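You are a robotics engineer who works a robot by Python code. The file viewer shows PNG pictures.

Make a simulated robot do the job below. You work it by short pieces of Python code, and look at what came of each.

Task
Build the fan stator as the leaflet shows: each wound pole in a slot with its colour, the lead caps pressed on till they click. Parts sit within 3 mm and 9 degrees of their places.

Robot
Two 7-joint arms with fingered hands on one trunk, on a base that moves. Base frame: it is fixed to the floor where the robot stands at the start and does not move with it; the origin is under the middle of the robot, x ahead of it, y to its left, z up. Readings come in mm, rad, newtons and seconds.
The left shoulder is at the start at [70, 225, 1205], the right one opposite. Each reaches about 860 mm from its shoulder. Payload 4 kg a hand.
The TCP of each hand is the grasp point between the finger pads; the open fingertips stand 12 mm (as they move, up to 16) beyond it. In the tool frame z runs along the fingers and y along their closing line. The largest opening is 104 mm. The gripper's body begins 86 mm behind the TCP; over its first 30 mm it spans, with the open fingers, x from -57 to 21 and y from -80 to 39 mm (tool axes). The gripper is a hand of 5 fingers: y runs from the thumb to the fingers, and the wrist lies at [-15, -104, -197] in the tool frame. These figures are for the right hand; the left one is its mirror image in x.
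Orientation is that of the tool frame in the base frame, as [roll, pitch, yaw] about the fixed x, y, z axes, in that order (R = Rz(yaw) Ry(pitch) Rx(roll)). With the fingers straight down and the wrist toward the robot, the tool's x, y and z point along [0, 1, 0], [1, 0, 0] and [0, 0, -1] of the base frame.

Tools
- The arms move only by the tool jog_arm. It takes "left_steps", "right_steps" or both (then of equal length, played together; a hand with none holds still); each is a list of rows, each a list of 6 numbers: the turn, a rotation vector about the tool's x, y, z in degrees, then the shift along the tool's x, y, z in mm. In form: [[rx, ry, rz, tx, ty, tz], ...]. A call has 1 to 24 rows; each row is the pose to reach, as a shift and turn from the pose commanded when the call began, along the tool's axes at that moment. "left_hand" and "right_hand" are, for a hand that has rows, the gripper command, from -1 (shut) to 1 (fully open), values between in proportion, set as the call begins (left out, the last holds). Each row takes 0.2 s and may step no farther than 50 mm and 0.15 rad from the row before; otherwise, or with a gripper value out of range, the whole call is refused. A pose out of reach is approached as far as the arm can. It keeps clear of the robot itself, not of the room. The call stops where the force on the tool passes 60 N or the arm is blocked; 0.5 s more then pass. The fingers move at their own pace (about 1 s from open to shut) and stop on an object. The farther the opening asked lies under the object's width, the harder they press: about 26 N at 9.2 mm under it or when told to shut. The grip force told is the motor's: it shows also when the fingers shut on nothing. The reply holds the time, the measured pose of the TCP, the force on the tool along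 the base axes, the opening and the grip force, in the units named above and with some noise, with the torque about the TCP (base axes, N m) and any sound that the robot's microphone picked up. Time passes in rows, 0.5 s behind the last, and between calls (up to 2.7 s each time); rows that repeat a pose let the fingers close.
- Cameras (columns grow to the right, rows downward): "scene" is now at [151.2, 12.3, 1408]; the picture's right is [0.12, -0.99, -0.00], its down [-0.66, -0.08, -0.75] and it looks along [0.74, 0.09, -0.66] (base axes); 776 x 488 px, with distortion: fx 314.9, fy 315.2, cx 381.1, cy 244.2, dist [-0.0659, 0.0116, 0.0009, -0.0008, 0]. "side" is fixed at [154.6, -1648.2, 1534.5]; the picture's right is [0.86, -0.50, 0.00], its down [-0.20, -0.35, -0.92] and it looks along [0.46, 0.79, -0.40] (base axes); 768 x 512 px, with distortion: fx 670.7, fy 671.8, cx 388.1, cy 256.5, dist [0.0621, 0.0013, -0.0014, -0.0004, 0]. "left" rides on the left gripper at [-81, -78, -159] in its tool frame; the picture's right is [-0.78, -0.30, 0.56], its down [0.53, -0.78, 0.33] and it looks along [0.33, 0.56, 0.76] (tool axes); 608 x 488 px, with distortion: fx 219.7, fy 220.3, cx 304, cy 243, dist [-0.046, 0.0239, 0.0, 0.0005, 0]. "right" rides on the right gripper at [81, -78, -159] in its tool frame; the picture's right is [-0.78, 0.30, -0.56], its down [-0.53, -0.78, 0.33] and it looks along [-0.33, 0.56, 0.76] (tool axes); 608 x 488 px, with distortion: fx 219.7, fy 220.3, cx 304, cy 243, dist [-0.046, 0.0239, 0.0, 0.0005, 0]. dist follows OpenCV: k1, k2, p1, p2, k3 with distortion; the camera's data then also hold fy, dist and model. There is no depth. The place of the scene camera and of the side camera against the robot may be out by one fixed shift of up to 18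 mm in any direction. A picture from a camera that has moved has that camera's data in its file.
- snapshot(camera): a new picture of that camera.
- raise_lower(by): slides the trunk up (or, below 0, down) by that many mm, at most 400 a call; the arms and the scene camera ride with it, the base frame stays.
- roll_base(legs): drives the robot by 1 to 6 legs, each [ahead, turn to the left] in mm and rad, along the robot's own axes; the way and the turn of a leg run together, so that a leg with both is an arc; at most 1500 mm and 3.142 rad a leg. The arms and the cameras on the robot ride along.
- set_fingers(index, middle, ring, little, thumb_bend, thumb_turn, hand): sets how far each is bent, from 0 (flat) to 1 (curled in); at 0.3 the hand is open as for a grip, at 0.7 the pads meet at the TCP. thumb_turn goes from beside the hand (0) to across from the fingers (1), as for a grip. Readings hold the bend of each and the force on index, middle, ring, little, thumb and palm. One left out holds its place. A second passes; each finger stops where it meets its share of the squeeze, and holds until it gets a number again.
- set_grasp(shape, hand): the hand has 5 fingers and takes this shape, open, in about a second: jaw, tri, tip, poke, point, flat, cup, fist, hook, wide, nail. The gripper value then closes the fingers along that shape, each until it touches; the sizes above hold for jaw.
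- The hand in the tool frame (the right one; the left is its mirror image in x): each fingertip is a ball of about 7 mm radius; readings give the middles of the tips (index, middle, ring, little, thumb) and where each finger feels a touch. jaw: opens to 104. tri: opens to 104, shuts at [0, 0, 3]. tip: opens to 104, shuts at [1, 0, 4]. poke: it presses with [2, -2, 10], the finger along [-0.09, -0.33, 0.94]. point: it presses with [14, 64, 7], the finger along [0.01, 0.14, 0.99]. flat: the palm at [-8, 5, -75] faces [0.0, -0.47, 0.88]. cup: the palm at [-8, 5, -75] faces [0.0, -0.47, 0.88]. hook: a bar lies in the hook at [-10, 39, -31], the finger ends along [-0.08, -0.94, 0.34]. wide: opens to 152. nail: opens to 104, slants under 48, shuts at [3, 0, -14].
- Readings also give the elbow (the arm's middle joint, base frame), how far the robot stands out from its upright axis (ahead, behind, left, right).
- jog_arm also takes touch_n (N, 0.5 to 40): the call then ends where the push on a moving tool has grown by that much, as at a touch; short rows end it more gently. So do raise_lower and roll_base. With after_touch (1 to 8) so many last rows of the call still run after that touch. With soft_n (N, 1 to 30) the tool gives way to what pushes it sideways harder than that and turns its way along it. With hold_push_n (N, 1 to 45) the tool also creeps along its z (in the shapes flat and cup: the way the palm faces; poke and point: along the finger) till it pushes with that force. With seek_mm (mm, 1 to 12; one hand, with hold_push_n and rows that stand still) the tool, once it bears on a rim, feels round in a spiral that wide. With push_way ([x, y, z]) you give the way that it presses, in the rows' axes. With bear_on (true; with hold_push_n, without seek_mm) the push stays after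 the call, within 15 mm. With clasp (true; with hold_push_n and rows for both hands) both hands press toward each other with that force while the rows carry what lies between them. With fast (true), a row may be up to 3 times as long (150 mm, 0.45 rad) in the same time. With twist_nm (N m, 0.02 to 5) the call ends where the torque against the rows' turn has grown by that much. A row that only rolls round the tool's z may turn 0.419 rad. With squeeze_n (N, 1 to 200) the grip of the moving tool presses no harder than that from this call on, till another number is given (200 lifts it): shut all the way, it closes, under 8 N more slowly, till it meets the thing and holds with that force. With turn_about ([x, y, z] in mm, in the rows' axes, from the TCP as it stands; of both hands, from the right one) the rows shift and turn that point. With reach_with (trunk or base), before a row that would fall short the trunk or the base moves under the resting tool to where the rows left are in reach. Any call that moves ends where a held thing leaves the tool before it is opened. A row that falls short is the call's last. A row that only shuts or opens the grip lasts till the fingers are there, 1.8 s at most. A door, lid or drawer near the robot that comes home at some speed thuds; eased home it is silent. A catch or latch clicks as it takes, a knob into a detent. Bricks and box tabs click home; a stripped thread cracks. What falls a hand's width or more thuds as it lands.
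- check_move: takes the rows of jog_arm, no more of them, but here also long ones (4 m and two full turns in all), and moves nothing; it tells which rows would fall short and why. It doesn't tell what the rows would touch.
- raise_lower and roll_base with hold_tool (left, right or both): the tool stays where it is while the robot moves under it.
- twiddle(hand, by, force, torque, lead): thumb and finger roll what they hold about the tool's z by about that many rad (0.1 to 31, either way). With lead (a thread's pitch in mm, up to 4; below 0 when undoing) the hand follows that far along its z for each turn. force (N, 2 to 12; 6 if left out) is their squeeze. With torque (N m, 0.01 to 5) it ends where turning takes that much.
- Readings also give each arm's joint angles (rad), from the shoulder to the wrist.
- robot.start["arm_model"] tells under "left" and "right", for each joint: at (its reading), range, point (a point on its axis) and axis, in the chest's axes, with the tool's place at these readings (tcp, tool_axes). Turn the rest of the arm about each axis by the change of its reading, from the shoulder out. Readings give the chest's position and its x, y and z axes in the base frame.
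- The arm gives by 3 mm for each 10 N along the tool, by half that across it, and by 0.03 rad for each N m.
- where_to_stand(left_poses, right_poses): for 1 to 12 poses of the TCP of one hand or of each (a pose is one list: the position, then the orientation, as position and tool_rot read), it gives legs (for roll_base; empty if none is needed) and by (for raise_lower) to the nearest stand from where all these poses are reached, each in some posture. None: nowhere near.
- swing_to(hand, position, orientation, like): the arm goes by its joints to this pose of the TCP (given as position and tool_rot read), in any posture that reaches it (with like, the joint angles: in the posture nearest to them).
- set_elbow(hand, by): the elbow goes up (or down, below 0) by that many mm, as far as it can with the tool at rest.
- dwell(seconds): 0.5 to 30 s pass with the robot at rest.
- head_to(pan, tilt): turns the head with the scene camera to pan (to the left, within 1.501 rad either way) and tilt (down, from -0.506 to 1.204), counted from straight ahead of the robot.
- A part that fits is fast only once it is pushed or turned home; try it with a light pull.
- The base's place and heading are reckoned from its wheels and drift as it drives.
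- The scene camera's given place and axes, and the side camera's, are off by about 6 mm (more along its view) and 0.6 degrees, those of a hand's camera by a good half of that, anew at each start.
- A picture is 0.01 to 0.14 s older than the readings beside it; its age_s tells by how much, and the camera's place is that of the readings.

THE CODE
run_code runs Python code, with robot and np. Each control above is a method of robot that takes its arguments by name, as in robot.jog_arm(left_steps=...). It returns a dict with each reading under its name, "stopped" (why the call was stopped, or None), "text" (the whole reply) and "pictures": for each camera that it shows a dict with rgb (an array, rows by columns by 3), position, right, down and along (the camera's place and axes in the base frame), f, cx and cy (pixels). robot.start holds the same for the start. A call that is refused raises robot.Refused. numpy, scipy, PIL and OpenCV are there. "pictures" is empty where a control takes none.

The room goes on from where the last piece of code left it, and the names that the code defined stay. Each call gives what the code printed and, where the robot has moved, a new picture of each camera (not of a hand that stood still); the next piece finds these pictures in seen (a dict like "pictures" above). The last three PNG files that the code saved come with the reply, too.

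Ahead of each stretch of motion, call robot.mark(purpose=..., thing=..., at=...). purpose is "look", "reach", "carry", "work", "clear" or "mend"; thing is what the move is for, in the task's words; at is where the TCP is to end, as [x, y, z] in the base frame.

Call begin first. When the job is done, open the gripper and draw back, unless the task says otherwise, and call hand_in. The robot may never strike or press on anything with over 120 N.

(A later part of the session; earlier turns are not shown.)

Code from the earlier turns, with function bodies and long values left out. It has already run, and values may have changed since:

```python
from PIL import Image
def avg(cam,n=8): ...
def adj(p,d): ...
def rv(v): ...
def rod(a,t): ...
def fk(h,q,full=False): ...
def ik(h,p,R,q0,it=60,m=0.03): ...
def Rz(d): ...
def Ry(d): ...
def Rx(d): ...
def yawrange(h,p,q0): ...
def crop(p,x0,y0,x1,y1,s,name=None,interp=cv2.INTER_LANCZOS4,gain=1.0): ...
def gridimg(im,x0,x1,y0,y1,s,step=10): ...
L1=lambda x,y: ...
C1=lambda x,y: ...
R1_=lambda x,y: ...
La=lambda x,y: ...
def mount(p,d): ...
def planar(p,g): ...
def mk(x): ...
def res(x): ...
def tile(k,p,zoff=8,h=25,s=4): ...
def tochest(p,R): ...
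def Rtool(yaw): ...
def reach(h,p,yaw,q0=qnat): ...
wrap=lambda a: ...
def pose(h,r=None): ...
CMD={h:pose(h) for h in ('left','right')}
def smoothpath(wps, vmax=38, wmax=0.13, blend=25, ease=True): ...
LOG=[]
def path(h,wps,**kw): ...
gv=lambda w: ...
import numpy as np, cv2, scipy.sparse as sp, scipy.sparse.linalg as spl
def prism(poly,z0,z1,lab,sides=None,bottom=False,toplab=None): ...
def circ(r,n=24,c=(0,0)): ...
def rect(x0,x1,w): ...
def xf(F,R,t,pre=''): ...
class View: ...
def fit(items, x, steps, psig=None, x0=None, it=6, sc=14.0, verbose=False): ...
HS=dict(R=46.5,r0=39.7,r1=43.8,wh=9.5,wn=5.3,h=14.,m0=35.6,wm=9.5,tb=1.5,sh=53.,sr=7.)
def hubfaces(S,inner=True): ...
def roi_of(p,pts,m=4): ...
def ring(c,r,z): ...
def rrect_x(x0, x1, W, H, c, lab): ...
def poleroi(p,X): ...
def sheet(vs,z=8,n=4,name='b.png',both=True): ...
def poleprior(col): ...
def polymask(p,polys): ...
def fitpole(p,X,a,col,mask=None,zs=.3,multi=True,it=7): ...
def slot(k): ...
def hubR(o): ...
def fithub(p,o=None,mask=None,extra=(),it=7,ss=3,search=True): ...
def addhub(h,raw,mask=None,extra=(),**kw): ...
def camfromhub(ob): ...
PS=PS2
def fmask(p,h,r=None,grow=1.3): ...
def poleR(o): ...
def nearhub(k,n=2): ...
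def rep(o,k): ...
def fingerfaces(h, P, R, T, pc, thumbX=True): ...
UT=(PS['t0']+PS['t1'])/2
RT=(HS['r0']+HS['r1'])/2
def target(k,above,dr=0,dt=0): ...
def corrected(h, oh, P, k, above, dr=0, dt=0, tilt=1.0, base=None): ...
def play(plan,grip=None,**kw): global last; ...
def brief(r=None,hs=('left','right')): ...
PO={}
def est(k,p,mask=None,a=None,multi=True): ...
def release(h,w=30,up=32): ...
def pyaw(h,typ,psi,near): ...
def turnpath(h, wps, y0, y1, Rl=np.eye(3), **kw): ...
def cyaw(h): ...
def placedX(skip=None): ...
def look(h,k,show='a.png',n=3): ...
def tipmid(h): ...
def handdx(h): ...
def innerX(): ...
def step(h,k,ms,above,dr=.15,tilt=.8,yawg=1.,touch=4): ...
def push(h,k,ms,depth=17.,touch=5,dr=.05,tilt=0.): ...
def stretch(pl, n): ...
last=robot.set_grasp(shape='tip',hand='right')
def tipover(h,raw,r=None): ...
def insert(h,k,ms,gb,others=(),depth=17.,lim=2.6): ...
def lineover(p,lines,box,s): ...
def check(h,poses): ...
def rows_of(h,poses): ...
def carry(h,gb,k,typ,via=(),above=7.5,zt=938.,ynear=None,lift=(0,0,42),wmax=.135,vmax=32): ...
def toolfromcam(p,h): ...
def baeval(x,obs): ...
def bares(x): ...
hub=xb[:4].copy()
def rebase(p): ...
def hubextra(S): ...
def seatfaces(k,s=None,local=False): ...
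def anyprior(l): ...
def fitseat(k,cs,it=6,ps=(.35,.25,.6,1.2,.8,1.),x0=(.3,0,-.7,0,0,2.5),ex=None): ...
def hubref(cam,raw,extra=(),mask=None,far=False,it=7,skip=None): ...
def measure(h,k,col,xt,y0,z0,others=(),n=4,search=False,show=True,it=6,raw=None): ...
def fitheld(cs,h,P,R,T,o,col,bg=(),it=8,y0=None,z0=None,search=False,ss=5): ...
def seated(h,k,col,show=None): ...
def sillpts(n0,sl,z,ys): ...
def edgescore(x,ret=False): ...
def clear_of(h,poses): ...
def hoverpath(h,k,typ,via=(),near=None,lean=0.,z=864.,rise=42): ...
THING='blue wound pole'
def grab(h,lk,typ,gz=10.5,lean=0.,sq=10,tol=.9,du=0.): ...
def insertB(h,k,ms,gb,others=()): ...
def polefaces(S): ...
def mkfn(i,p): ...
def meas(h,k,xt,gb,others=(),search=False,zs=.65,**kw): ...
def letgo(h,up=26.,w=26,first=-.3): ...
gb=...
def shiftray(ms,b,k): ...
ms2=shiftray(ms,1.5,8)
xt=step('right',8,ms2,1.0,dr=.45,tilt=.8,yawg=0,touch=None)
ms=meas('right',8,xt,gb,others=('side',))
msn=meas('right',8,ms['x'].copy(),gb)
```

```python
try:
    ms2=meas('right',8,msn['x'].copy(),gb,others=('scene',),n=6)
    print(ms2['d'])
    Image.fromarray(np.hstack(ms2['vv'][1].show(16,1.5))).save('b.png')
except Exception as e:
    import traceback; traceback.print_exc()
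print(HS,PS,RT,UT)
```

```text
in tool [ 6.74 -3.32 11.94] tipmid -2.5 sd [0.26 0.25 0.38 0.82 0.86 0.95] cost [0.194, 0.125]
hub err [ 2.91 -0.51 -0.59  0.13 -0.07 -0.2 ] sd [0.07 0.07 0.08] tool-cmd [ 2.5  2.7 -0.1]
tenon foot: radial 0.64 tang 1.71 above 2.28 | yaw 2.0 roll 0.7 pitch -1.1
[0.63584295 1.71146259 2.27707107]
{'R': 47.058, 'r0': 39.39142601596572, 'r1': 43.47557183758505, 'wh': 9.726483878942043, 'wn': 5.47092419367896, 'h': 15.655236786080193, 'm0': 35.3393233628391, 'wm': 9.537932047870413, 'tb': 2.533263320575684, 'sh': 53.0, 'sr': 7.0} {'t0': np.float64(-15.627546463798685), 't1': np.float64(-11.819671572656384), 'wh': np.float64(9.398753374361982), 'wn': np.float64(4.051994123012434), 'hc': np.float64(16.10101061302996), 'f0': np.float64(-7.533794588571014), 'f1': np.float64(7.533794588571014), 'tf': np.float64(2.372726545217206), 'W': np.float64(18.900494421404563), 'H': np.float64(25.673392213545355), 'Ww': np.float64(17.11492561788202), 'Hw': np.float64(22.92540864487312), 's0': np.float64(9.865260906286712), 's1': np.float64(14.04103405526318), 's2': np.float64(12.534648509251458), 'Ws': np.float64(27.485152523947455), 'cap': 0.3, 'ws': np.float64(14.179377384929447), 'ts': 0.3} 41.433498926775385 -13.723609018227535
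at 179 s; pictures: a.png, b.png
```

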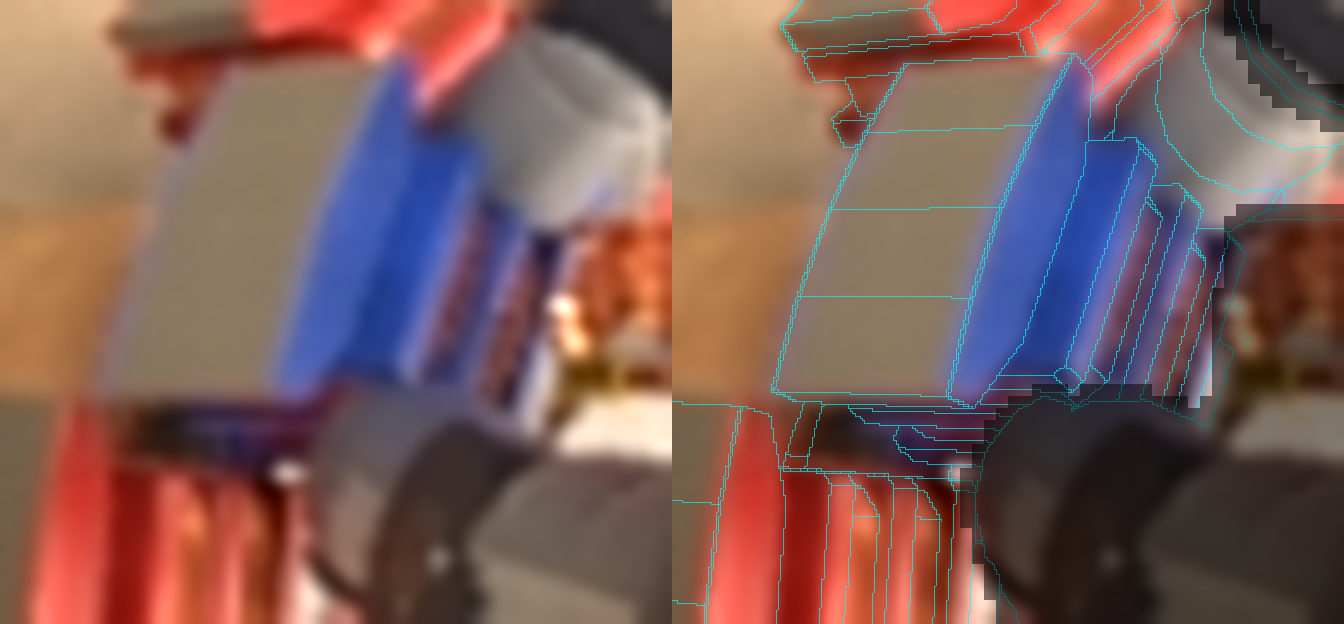

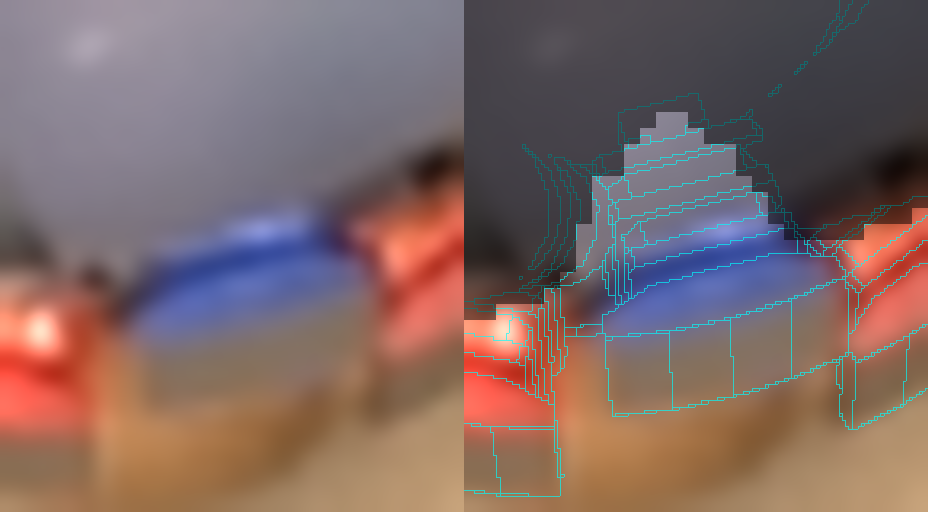

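```python
msb=shiftray(ms2,.6,8)
Xt,_=target(8,-16)
robot.mark(purpose='carry',thing=THING,at=[float(v) for v in CMD['right'][0]-[0,0,12]])
xt=step('right',8,msb,1.7,dr=.3,tilt=0.,yawg=.8)
ms=meas('right',8,xt,gb,others=('scene',))
Image.fromarray(np.hstack(ms['vv'][1].show(16,1.5))).save('b.png')
```

```text
tenon foot: radial 0.25 tang 1.48 above 1.88 | yaw 2.0 roll 0.7 pitch -1.1
t 180.1 right [679.6 -96.9 917.9] yaw 120.6 F [-1.2, -0.2, -0.9] w 14.5 g 9.3 tips [0.9, 12.3, 3.7] [0.6, -17.4, 3.2]
in tool [ 6.51 -3.51 11.74] tipmid -2.5 sd [0.25 0.23 0.39 0.78 0.81 0.93] cost [0.165, 0.141]
hub err [ 1.53 -0.84 -0.64  0.15 -0.03 -0.25] sd [0.07 0.06 0.08] tool-cmd [1.5 3.2 0.4]
tenon foot: radial 1.07 tang -0.32 above 3.02 | yaw 0.6 roll 2.1 pitch -0.4
at 180 s; pictures: scene, side, a.png, b.png
```

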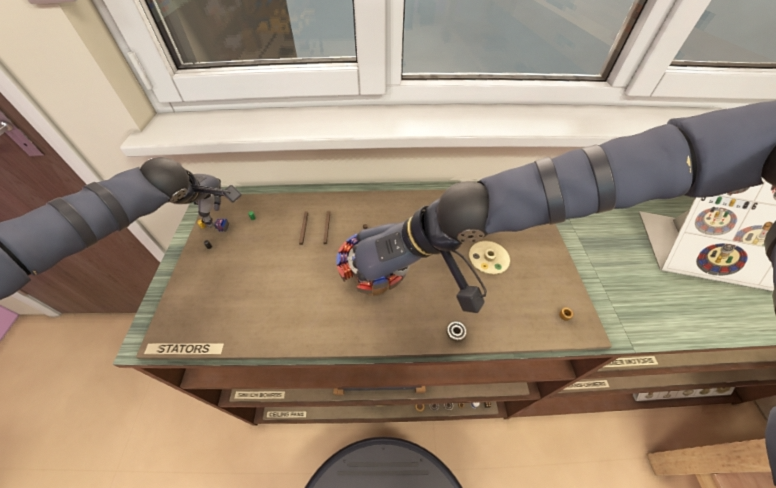

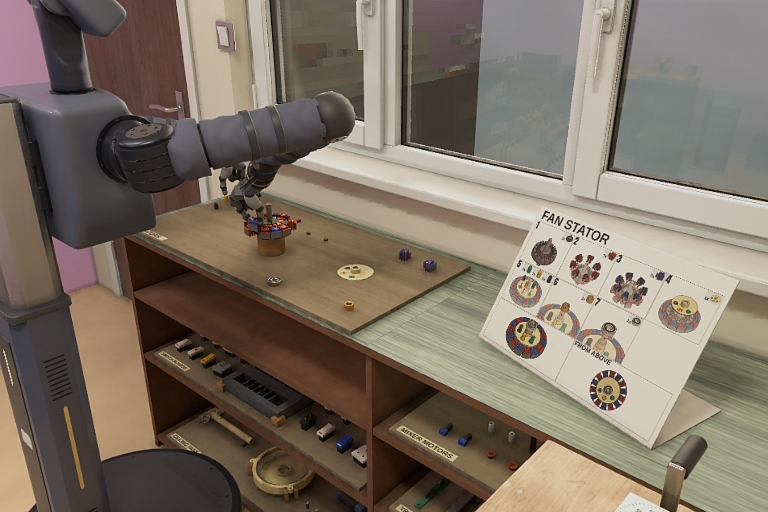

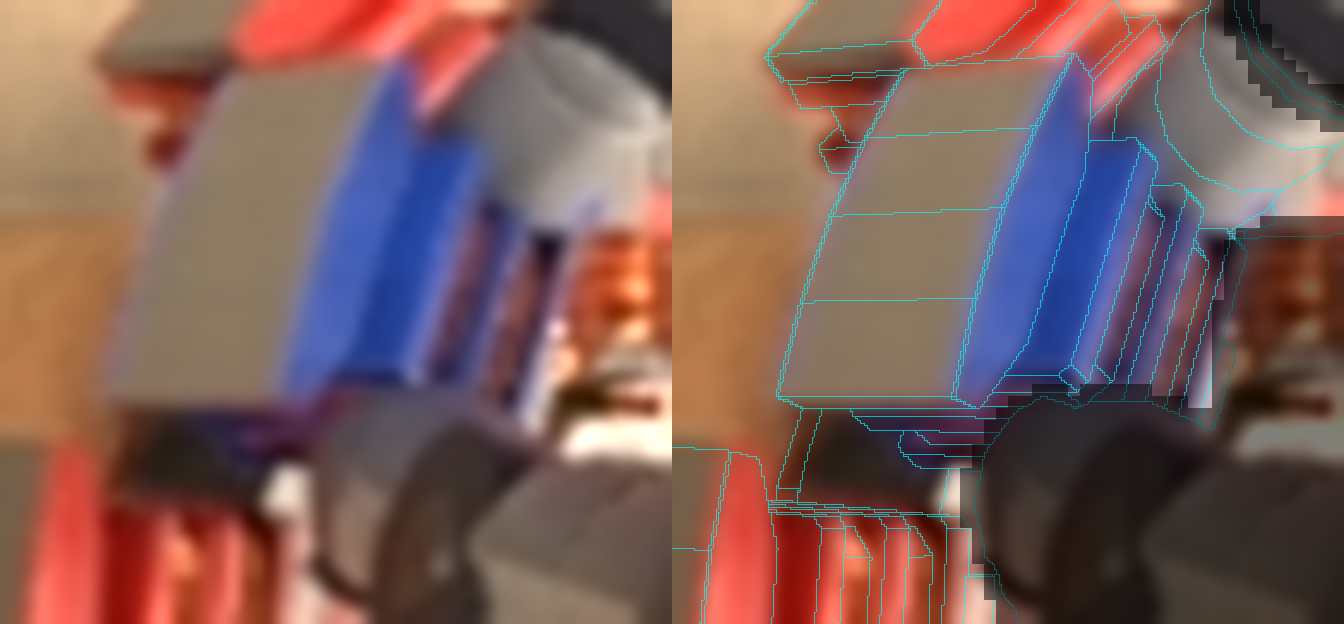

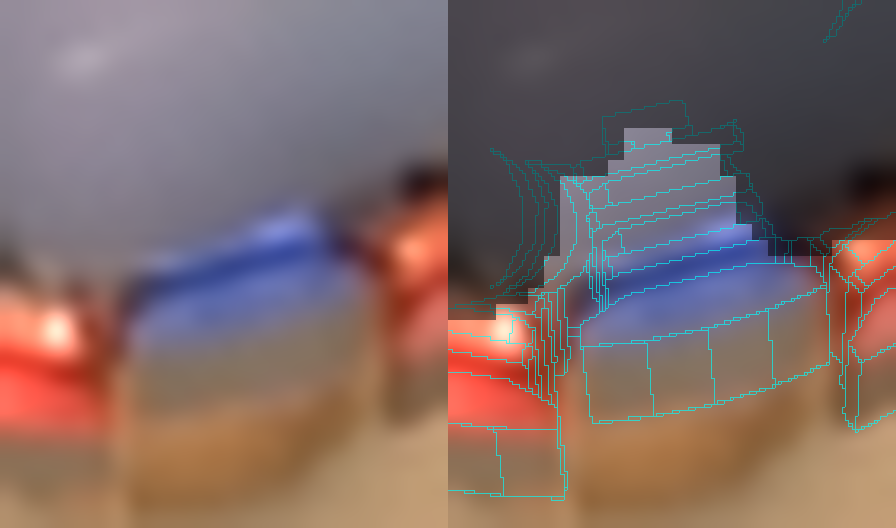

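```python
msb=shiftray(ms,.6,8)
hh=push('right',8,msb,depth=10,touch=6,dr=.3); print(last['right_finger forces'],last.get('right_touch'))
ms=meas('right',8,ms['x'].copy(),gb,others=('scene',))
Image.fromarray(np.hstack(ms['vv'][1].show(16,1.5))).save('b.png')
```

```text
tenon foot: radial 0.67 tang -0.54 above 2.63 | yaw 0.6 roll 2.1 pitch -0.4
t 182.2 right [682.6 -96.8 911.5] yaw 120.2 F [-1.5, -0.6, 0.7] w 15.3 g 10.1 tips [0.9, 12.3, 3.7] [0.6, -17.4, 3.2]
STOPPED: stopped in row 8 (right hand): the force on the tool changed by as much as was asked; the commanded pose now lies on the row's line, as far along as t
commanded foot height -3.8
[11.2, 0.0, 0.0, 0.0, 9.9, 0.0] [[1.5, 8.4, 5.1], None, None, None, [-0.4, -11.5, 3.2]]
in tool [ 6.69 -3.4  11.63] tipmid -2.5 sd [0.26 0.24 0.38 0.84 0.82 0.91] cost [0.153, 0.127]
hub err [ 1.48 -1.01 -0.98  0.21 -0.03 -0.25] sd [0.07 0.06 0.07] tool-cmd [1.6 3.5 0.3]
tenon foot: radial 0.86 tang -0.35 above -3.68 | yaw 0.9 roll 1.6 pitch -1.6
at 182 s; pictures: scene, right, side, a.png, b.png
```

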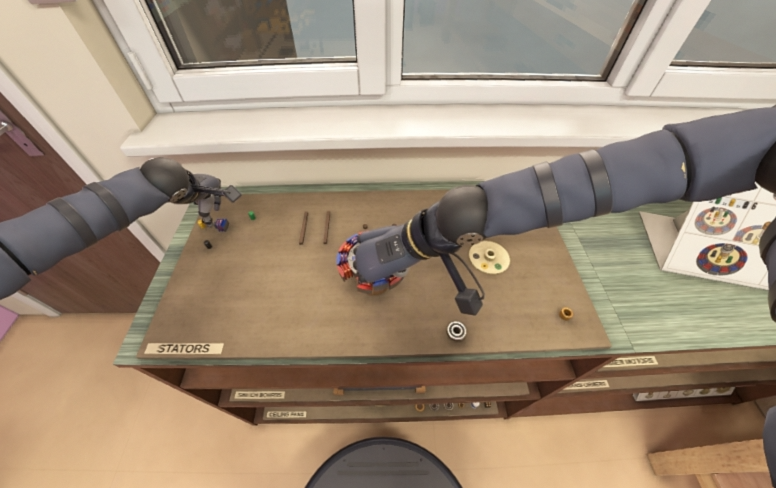

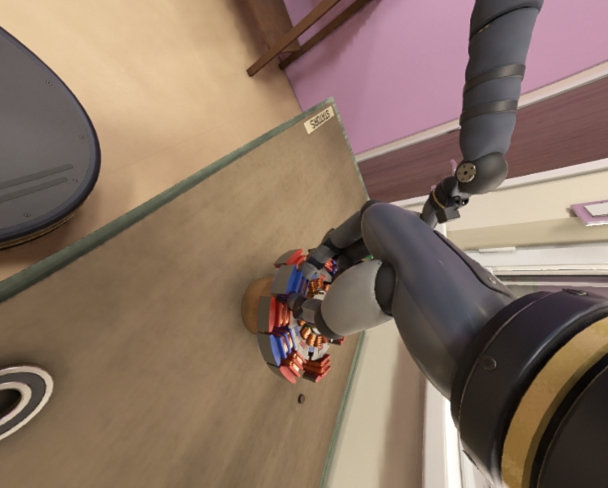

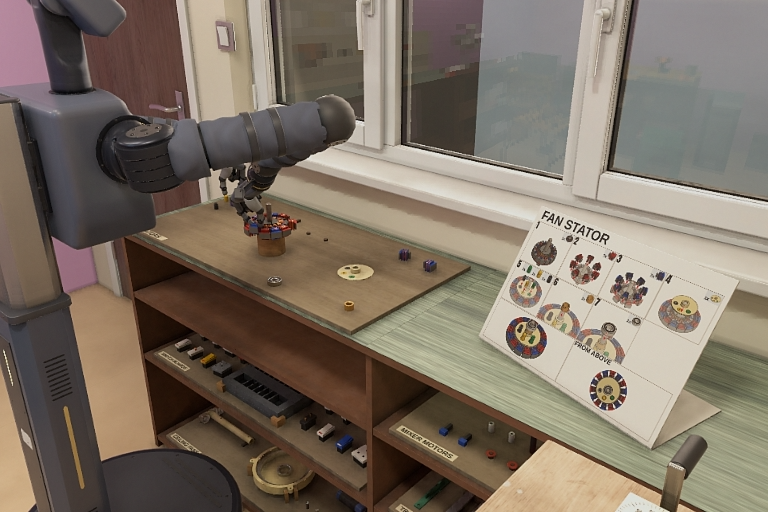

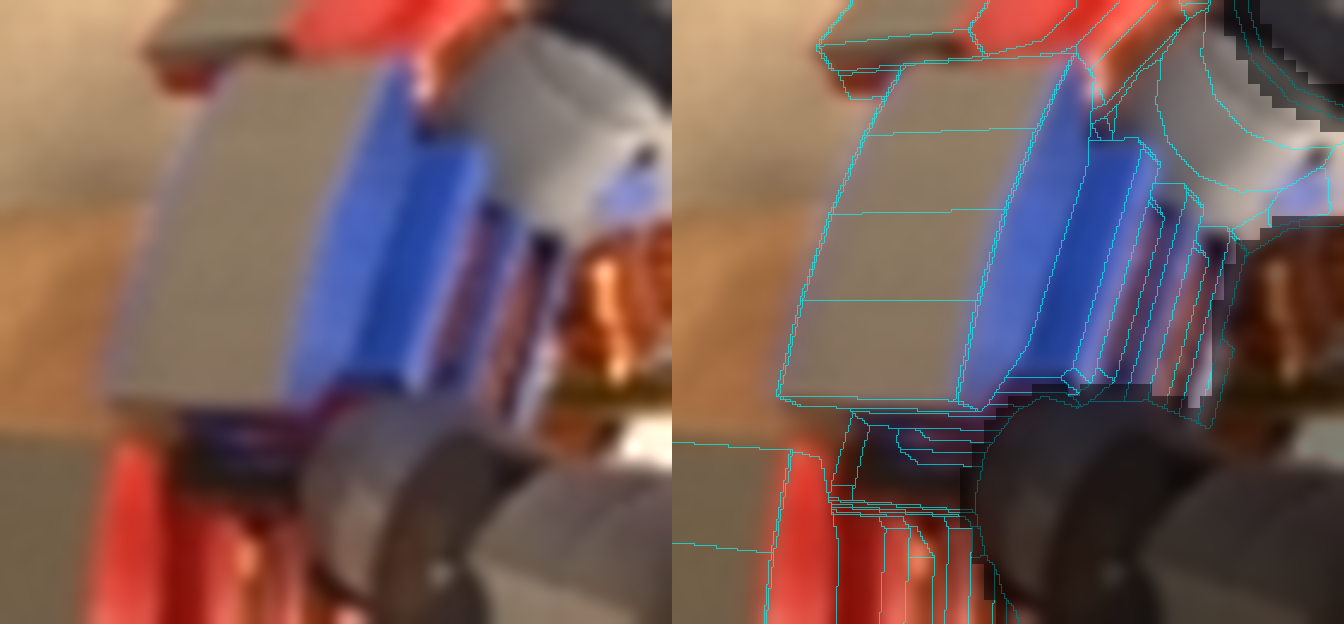

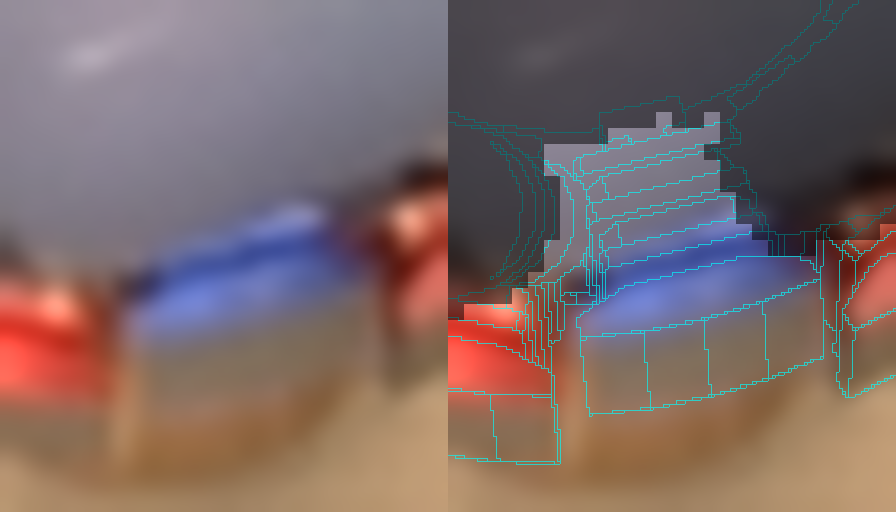

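```python
p,R=CMD['right']
play({'right':[(p-[0,0,z],R) for z in (1.2,2.4,3.6)]},touch_n=6); brief(hs=['right']); print(last['right_finger forces'],last.get('right_touch'))
ms=meas('right',8,ms['x'].copy(),gb)
if ms['d'][2]<-3.4:
    letgo('right'); s,C=seated('right',8,'B',show='a.png')
```

```text
t 183.6 right [682.3 -96.8 911.8] yaw 120.2 F [-0.2, -0.3, 1.1] w 13.3 g 9.7 tips [0.9, 12.3, 3.7] [0.8, -17.2, 3.0]
STOPPED: stopped in row 3 (right hand): the force on the tool changed by as much as was asked; the commanded pose now lies on the row's line, as far along as t
[11.6, 0.0, 0.1, 0.0, 9.6, 0.0] [[2.0, 8.7, 5.9], None, None, None, [0.5, -11.4, 2.8]]
in tool [ 7.   -3.48 11.75] tipmid -2.4 sd [0.31 0.29 0.47 0.9  0.9  0.97] cost [0.16]
hub err [ 1.48 -1.06 -0.98  0.2  -0.03 -0.22] sd [0.07 0.06 0.07] tool-cmd [1.2 3.5 0.5]
tenon foot: radial 1.11 tang -0.42 above -3.27 | yaw 0.5 roll 1.1 pitch 0.1
at 184 s; pictures: scene, side, a.png
```

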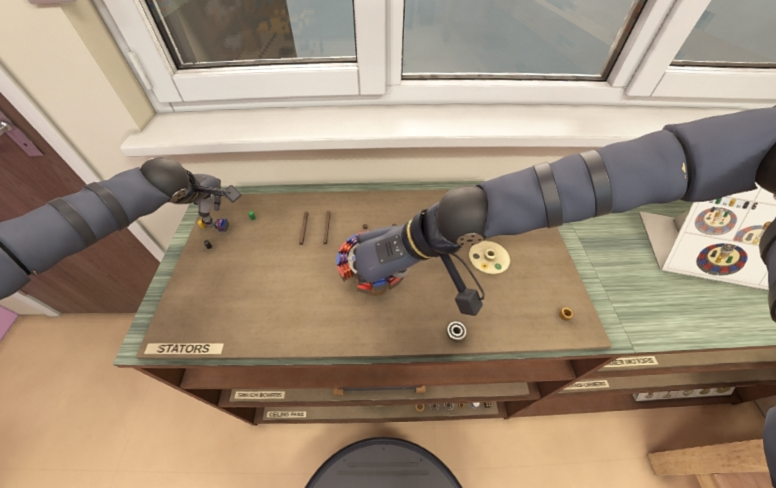

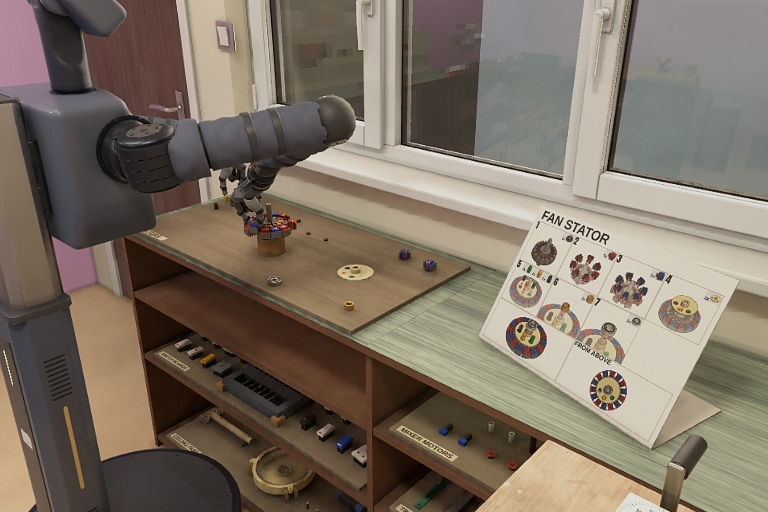

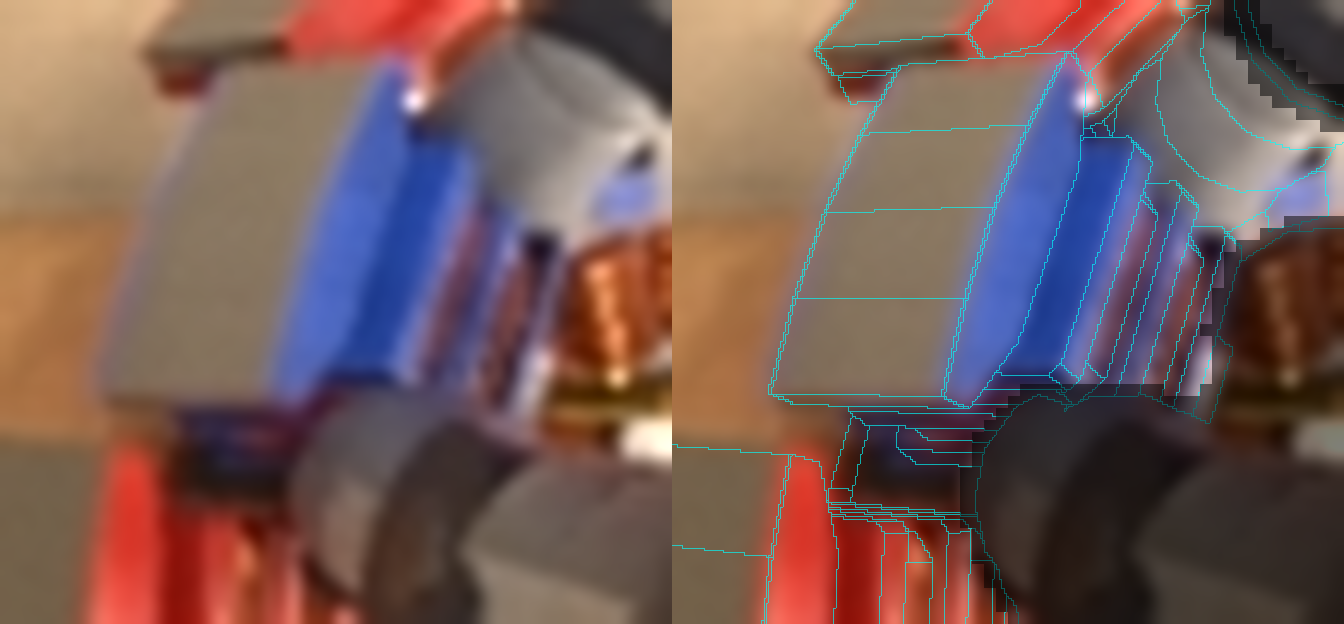

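```python
letgo('right'); s,C=seated('right',8,'B',show='a.png')
```

```text
t 185.7 right [679.8 -97.4 937.9] yaw 120.2 F [0.3, 0.2, 0.2] w 26.9 g 0.0 tips [0.0, 21.3, 4.1] [0.4, -20.2, 3.0]
hub err [2.41 0.72 0.8 ] scan 0.30000000000000004
seat 8 [ 0.97 -0.23  1.08 -0.57  0.    2.36] [0.22]
at 186 s; pictures: scene, right, side, a.png
```

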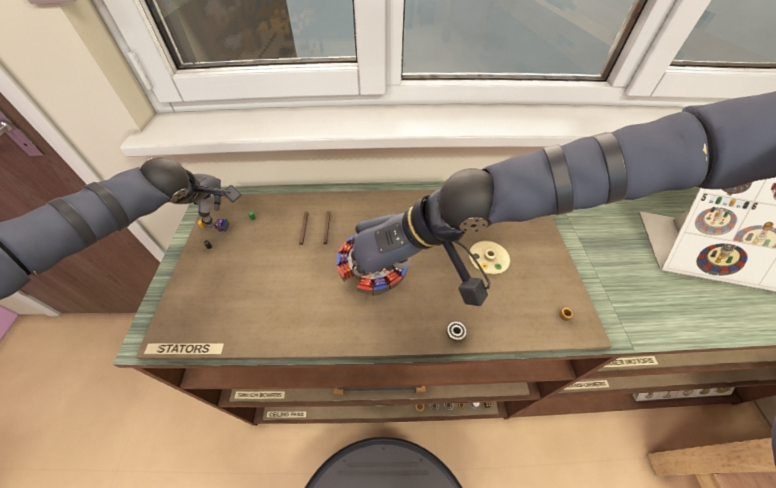

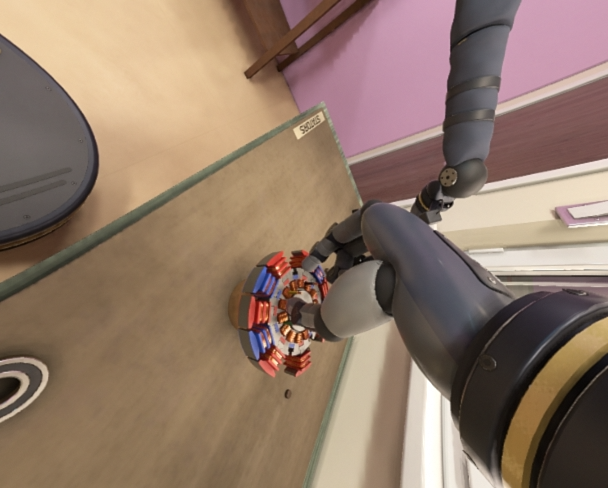

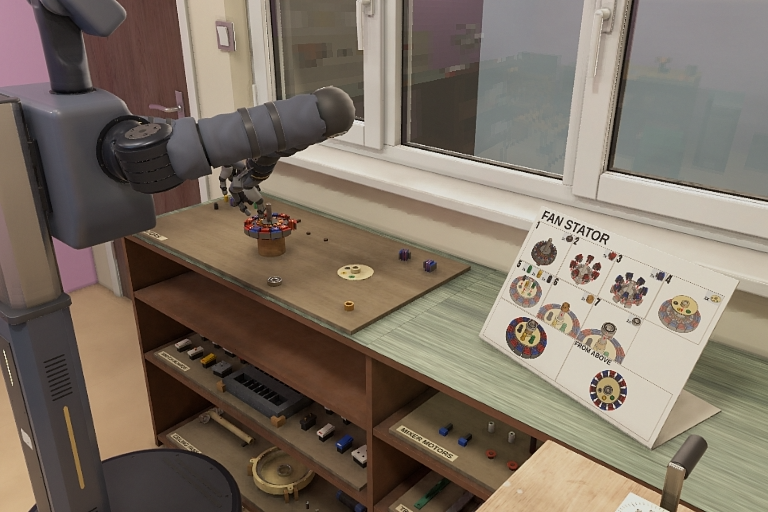

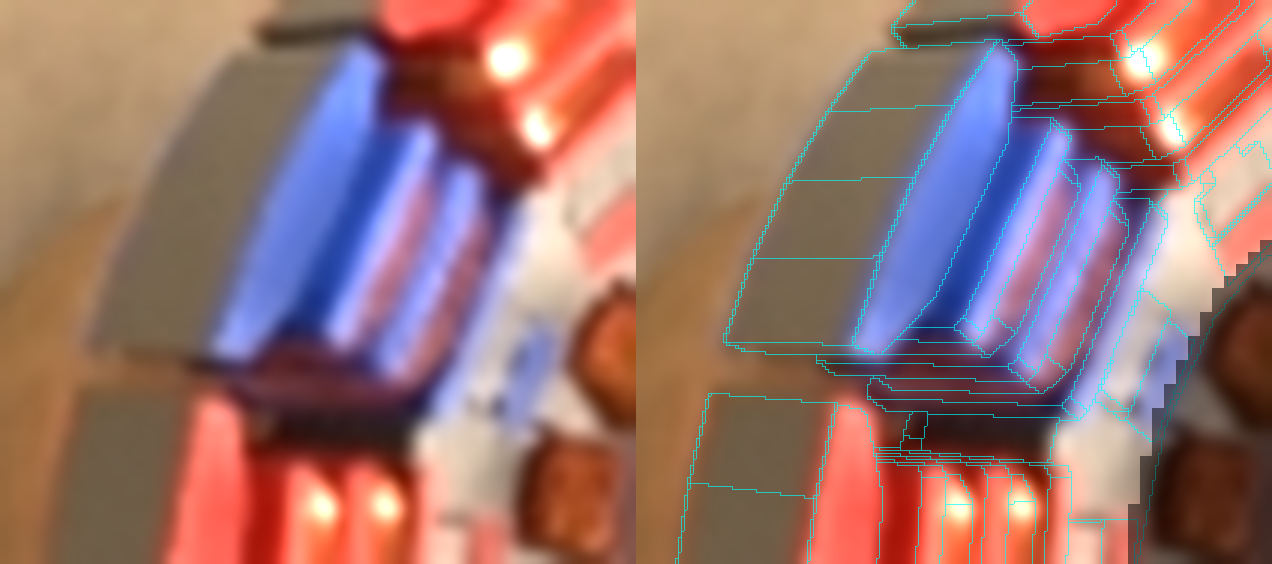

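```python
print(PO['B4'],PO['B5'],PO['B1'])
pl=hoverpath('right','B4','B',via=[(684,-125,955),(712,-180,952),(850,-250,925)],near=43,lean=-15,z=866.,rise=36)
if pl:
    robot.mark(purpose='reach',thing=THING,at=[float(v) for v in pl[-1][0]])
    play({'right':pl},{'right':gv(34)}); brief()
    lkr=look('right','B4',show='b.png')
    lkl=look('left','B1',show='a.png')
```

```text
[1009.3054851  -294.18349987  825.12682358  133.04789102] [1025.  -383.5  825.1  -66. ] [762.00144594 327.06051985 825.65820539 -73.42696909]
  clearance sill, shaft (31.4, 58.9)
right B4 yaw 43 13 every row is in reach
t 188.8 left [761.8 328.5 864.8] yaw 16.8 F [-0.1, 0.0, -0.5] w 32.6 g 0.0 tips [0.2, 24.4, 3.9] [0.0, -24.8, 3.5]
t 188.8 right [1010.2 -294.4  863.3] yaw 42.8 F [0.3, 0.4, 0.7] w 34.0 g 0.2 tips [0.0, 24.7, 3.1] [0.5, -25.0, 3.7]
B4 was [1009.3 -294.2  825.1  133. ] now [1006.81 -295.87  825.6   132.99] cost 0.069 tool [1010.7 -294.6  862.9]
B1 was [762.  327.1 825.7 -73.4] now [762.71 326.57 825.16 -73.16] cost 0.085 tool [759.8 329.6 861.8]
at 189 s; pictures: scene, right, side, b.png, a.png
```

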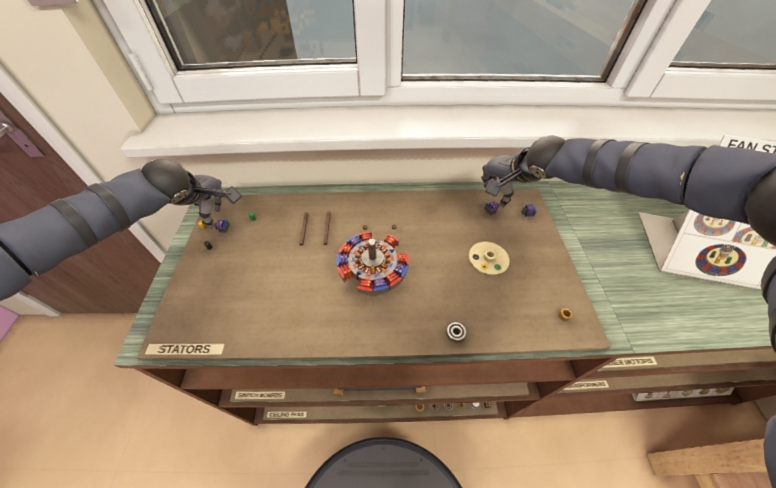

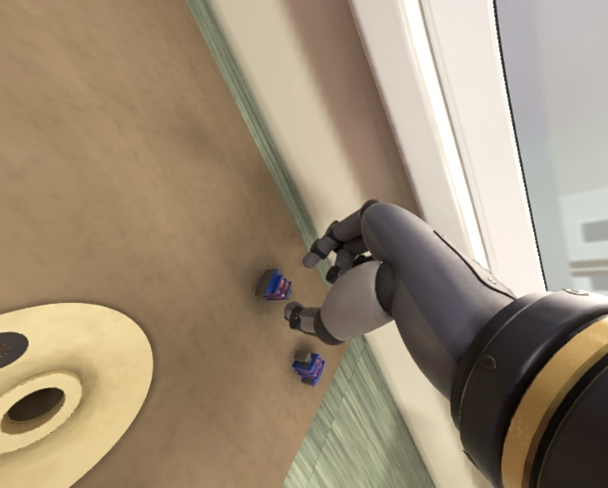

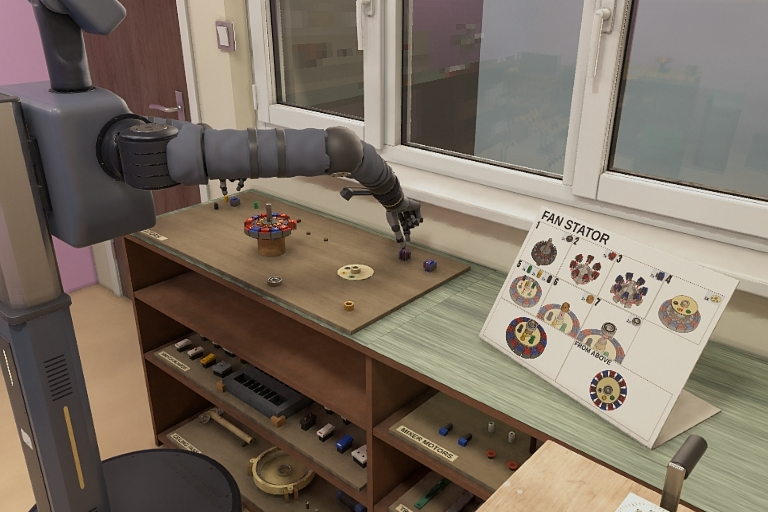

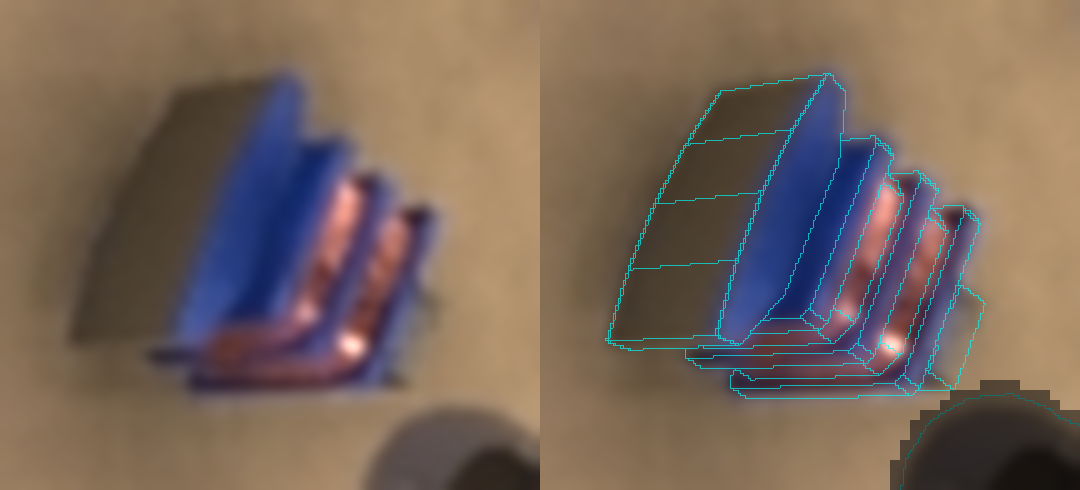

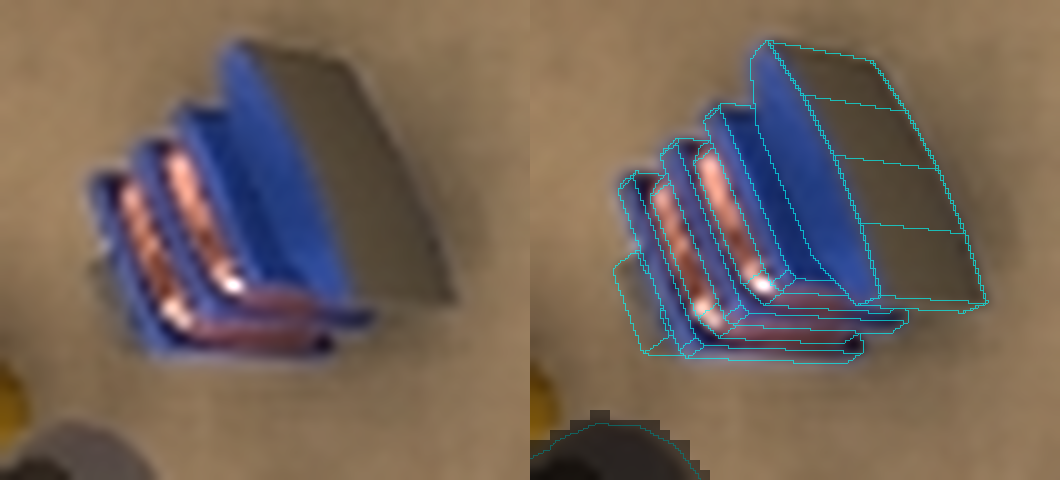

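```python
pB4=lkr['p']; pB1=lkl['p']; rawB4=lkr['raw']; sceneA=avg('scene',10)
gb=grab('left',lkl,'B',gz=12.6,lean=15,tol=.8)
print(gb)
```

```text
before closing: pinch point off by [-0.87 -1.11  0.86] cost 0.099
before closing: pinch point off by [ 0.75  0.6  -1.31] cost 0.094
t 192.1 left [763.9 325.5 842.1] yaw 16.8 F [-0.3, 1.2, 0.9] w 14.3 g 9.7 tips [0.2, 14.2, 4.2] [-0.2, -14.8, 2.9]
{'rel': array([-3.3088429 ,  1.60103437, 13.66631304]), 'psi': np.float64(-72.58288099221295), 'R': array([[-0.28225028,  0.95705246, -0.06622215],
       [ 0.9248253 ,  0.28979584,  0.24640725],
       [ 0.25501557,  0.00830459, -0.96690128]]), 'y': np.float64(16.84173085895268), 'lean': 15, 'gz': np.float64(13.91195975432206)}
at 192 s; pictures: scene, left, side
```

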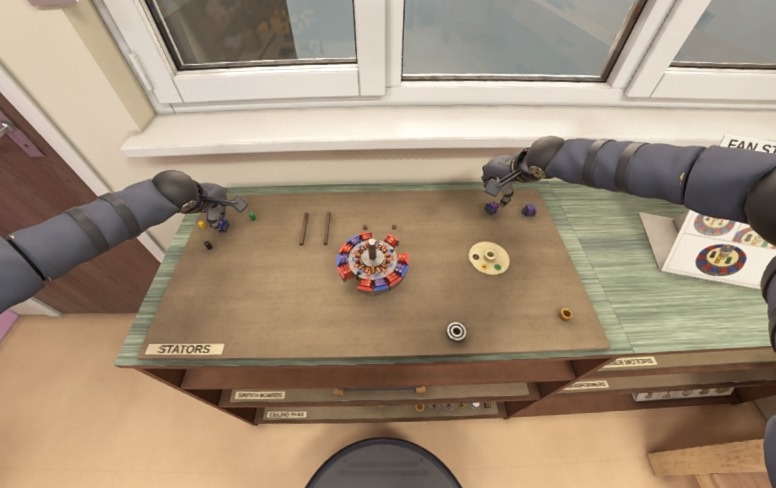

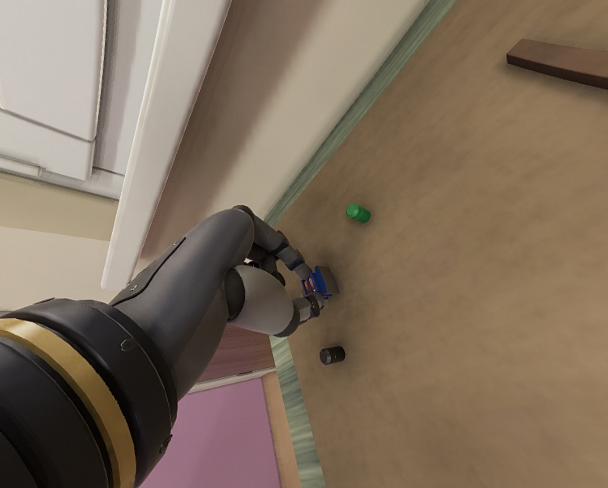

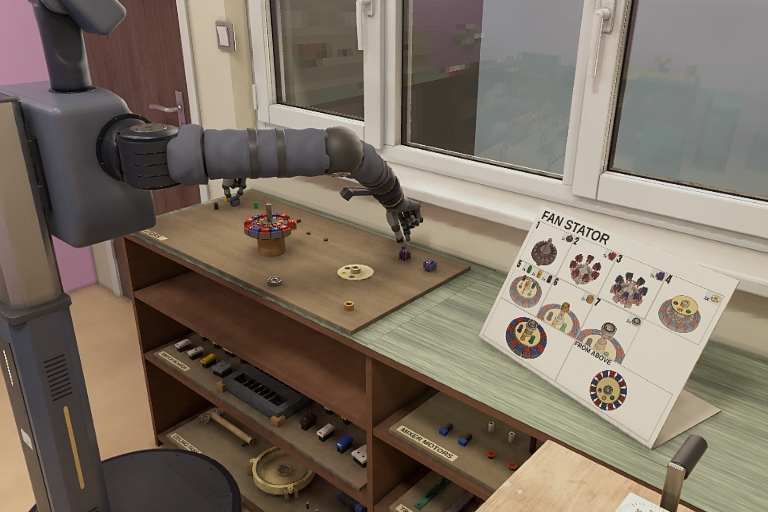

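```python
r=robot.snapshot(camera='left')
print(last['left_finger forces'],last.get('left_touch'),last['left_fingertips'])
for L in LOG[-60:]:
    if L.get('left_grip_force',0)>8 and L.get('left_touch'): print(L['time'],L['left_fingertips'][0],L['left_fingertips'][4],L['left_touch'][0],L['left_touch'][4],L['left_finger forces'])
crop(avg('left',4),280,245,360,325,10,'a.png',gain=1.5)
```

```text
[9.7, 0.0, 0.1, 0.1, 9.6, 0.0] [[0.5, 10.5, 4.5], None, None, None, [-0.9, -9.5, 4.3]] [[0.2, 14.2, 4.2], [9.1, -3.2, -54.1], [25.5, -6.5, -60.8], [35.6, -6.8, -66.2], [-0.2, -14.8, 2.9]]
96.7 [-0.6, 15.7, 4.1] [-0.4, -15.5, 2.0] [-0.1, 10.5, 3.1] [0.1, -8.8, 2.1] [7.0, 0.0, 0.0, 0.0, 6.9, 0.1]
100.0 [-1.3, 15.5, 4.1] [-0.9, -14.0, 1.6] [-0.3, 9.5, 3.2] [-0.1, -9.1, 2.9] [8.2, 0.0, 0.0, 0.1, 8.2, 0.1]
101.0 [-1.3, 15.5, 4.1] [-0.9, -14.0, 1.6] [-0.3, 9.6, 2.6] [-0.3, -8.7, 3.3] [8.3, 0.1, 0.1, 0.0, 8.1, 0.0]
103.5 [-1.4, 14.0, 2.8] [-0.4, -14.9, 3.1] [-2.0, 9.7, 2.4] [0.3, -9.7, 3.0] [8.4, 0.1, 0.0, 0.0, 9.4, 0.0]
127.2 [-0.4, 14.0, 4.1] [-0.5, -15.9, 3.0] [-0.4, 9.2, 4.4] [0.8, -9.8, 2.8] [8.7, 0.1, 0.0, 0.0, 8.6, 0.0]
130.7 [-0.4, 14.0, 4.1] [-0.1, -14.7, 2.8] [0.1, 8.9, 4.1] [-0.3, -9.5, 2.7] [8.8, 0.0, 0.1, 0.1, 8.7, 0.1]
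131.8 [-0.4, 14.0, 4.1] [-0.1, -14.7, 2.8] [0.0, 9.0, 4.1] [0.1, -9.3, 2.9] [8.7, 0.0, 0.0, 0.0, 8.9, 0.0]
133.9 [-0.4, 14.0, 4.1] [-1.1, -15.3, 3.2] [-0.3, 10.1, 3.4] [0.3, -11.2, 4.5] [9.2, 0.1, 0.1, 0.1, 11.7, 0.1]
155.9 [0.2, 15.2, 3.7] [0.5, -14.1, 3.5] [0.3, 11.1, 4.2] [0.2, -8.2, 2.8] [8.6, 0.1, 0.0, 0.0, 8.7, 0.1]
159.6 [0.2, 15.2, 3.7] [0.5, -14.1, 3.5] [0.4, 10.9, 3.9] [-0.4, -9.0, 2.6] [9.5, 0.0, 0.1, 0.1, 9.5, 0.0]
160.7 [0.2, 15.2, 3.7] [-1.5, -14.1, 3.0] [0.3, 10.8, 3.8] [-1.0, -9.1, 3.1] [9.4, 0.0, 0.0, 0.0, 9.5, 0.0]
162.9 [0.2, 15.2, 3.7] [-0.2, -14.3, 3.3] [0.1, 10.7, 4.5] [-1.0, -9.4, 3.9] [9.5, 0.0, 0.0, 0.0, 11.0, 0.0]
163.5 [0.2, 15.2, 3.7] [-0.2, -14.3, 3.3] [0.0, 11.7, 4.0] [-1.9, -10.7, 6.2] [9.5, 0.0, 0.0, 0.0, 13.8, 0.0]
192.1 [0.2, 14.2, 4.2] [-0.2, -14.8, 2.9] [0.5, 10.5, 4.5] [-0.9, -9.5, 4.3] [9.7, 0.0, 0.1, 0.1, 9.6, 0.0]
at 192 s; pictures: a.png
```

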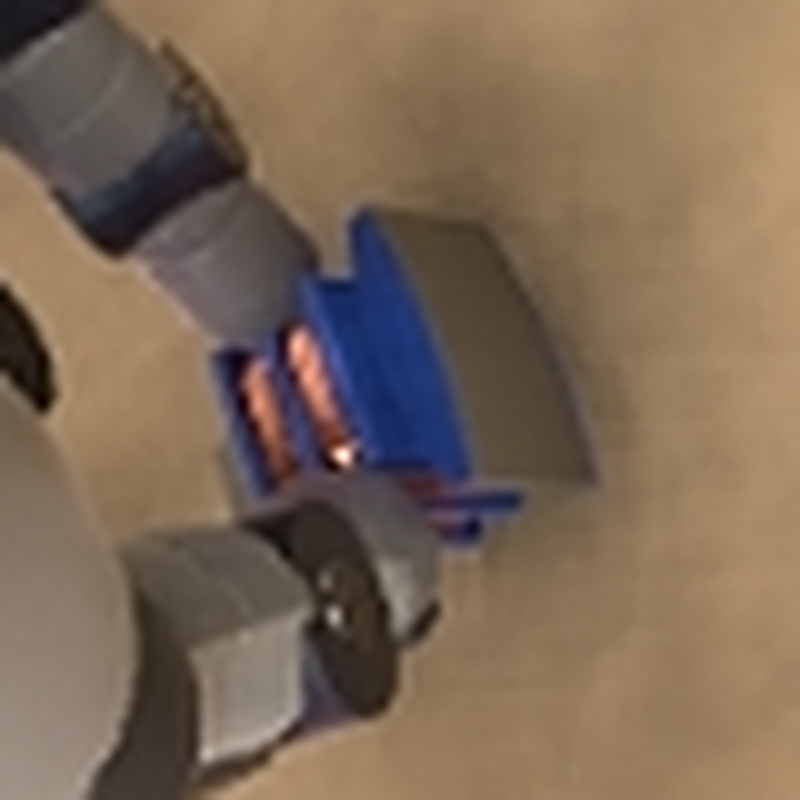

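```python
k=12; a=hub[3]+k*360/14; y=pyaw('left','B',a+1.5,45); Rd=Rtool(y)@Ry(15); X,_=target(k,0); Pd=X-Rd@gb['rel']
print(y,Pd)
Pr,Rr=pose('right')
L=[Pd+Rd@np.array(v) for v in ([-81,-78,-159],[15,-104,-197],[0,0,0])]
Rp=[Pr+Rr@np.array(v) for v in ([81,-78,-159],[-15,-104,-197],[0,0,0])]+[np.array(last['right_elbow'])]
print(np.round(L),np.round(Rp)); print(np.round([[np.linalg.norm(a_-b_) for b_ in Rp] for a_ in L]))
```

```text
45.1109294951757 [ 765.68153322 -113.43082258  915.37474685]
[[ 795. -253. 1048.]
 [ 718. -213. 1110.]
 [ 766. -113.  915.]] [[ 872. -260.  996.]
 [ 910. -339. 1057.]
 [1011. -294.  863.]
 [ 707. -531. 1194.]]
[[ 93. 144. 287. 327.]
 [197. 235. 391. 330.]
 [199. 303. 309. 506.]]
at 192 s; pictures: none, as the robot has not moved
```

```python
xt=carry('left',gb,12,'B',via=[(735,160,930),(690,10,955),(682,-90,960),(712,-128,956)],ynear=45,above=11,zt=950,vmax=36)
if xt is not None: ms=meas('left',12,xt,gb,search=True)
```

```text
clearance sill, shaft (76.9, 39.0)
18 rows
t 196.2 left [ 768.1 -115.5  930.2] yaw 45.2 F [-0.5, -0.1, -0.5] w 14.2 g 10.1 tips [0.2, 14.2, 4.2] [-0.2, -14.8, 2.9]
in tool [-4.4   0.98 12.5 ] tipmid -0.3 sd [0.23 0.25 0.42 0.68 0.8  0.8 ] cost [0.309]
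hub err [-0.44  0.89 -1.01 -0.14  0.2  -0.4 ] sd [0.05 0.08 0.1 ] tool-cmd [-1.  -0.3  1. ]
tenon foot: radial 4.80 tang -1.96 above 14.98 | yaw 2.3 roll 0.6 pitch 0.5
at 196 s; pictures: scene, left, side, a.png
```

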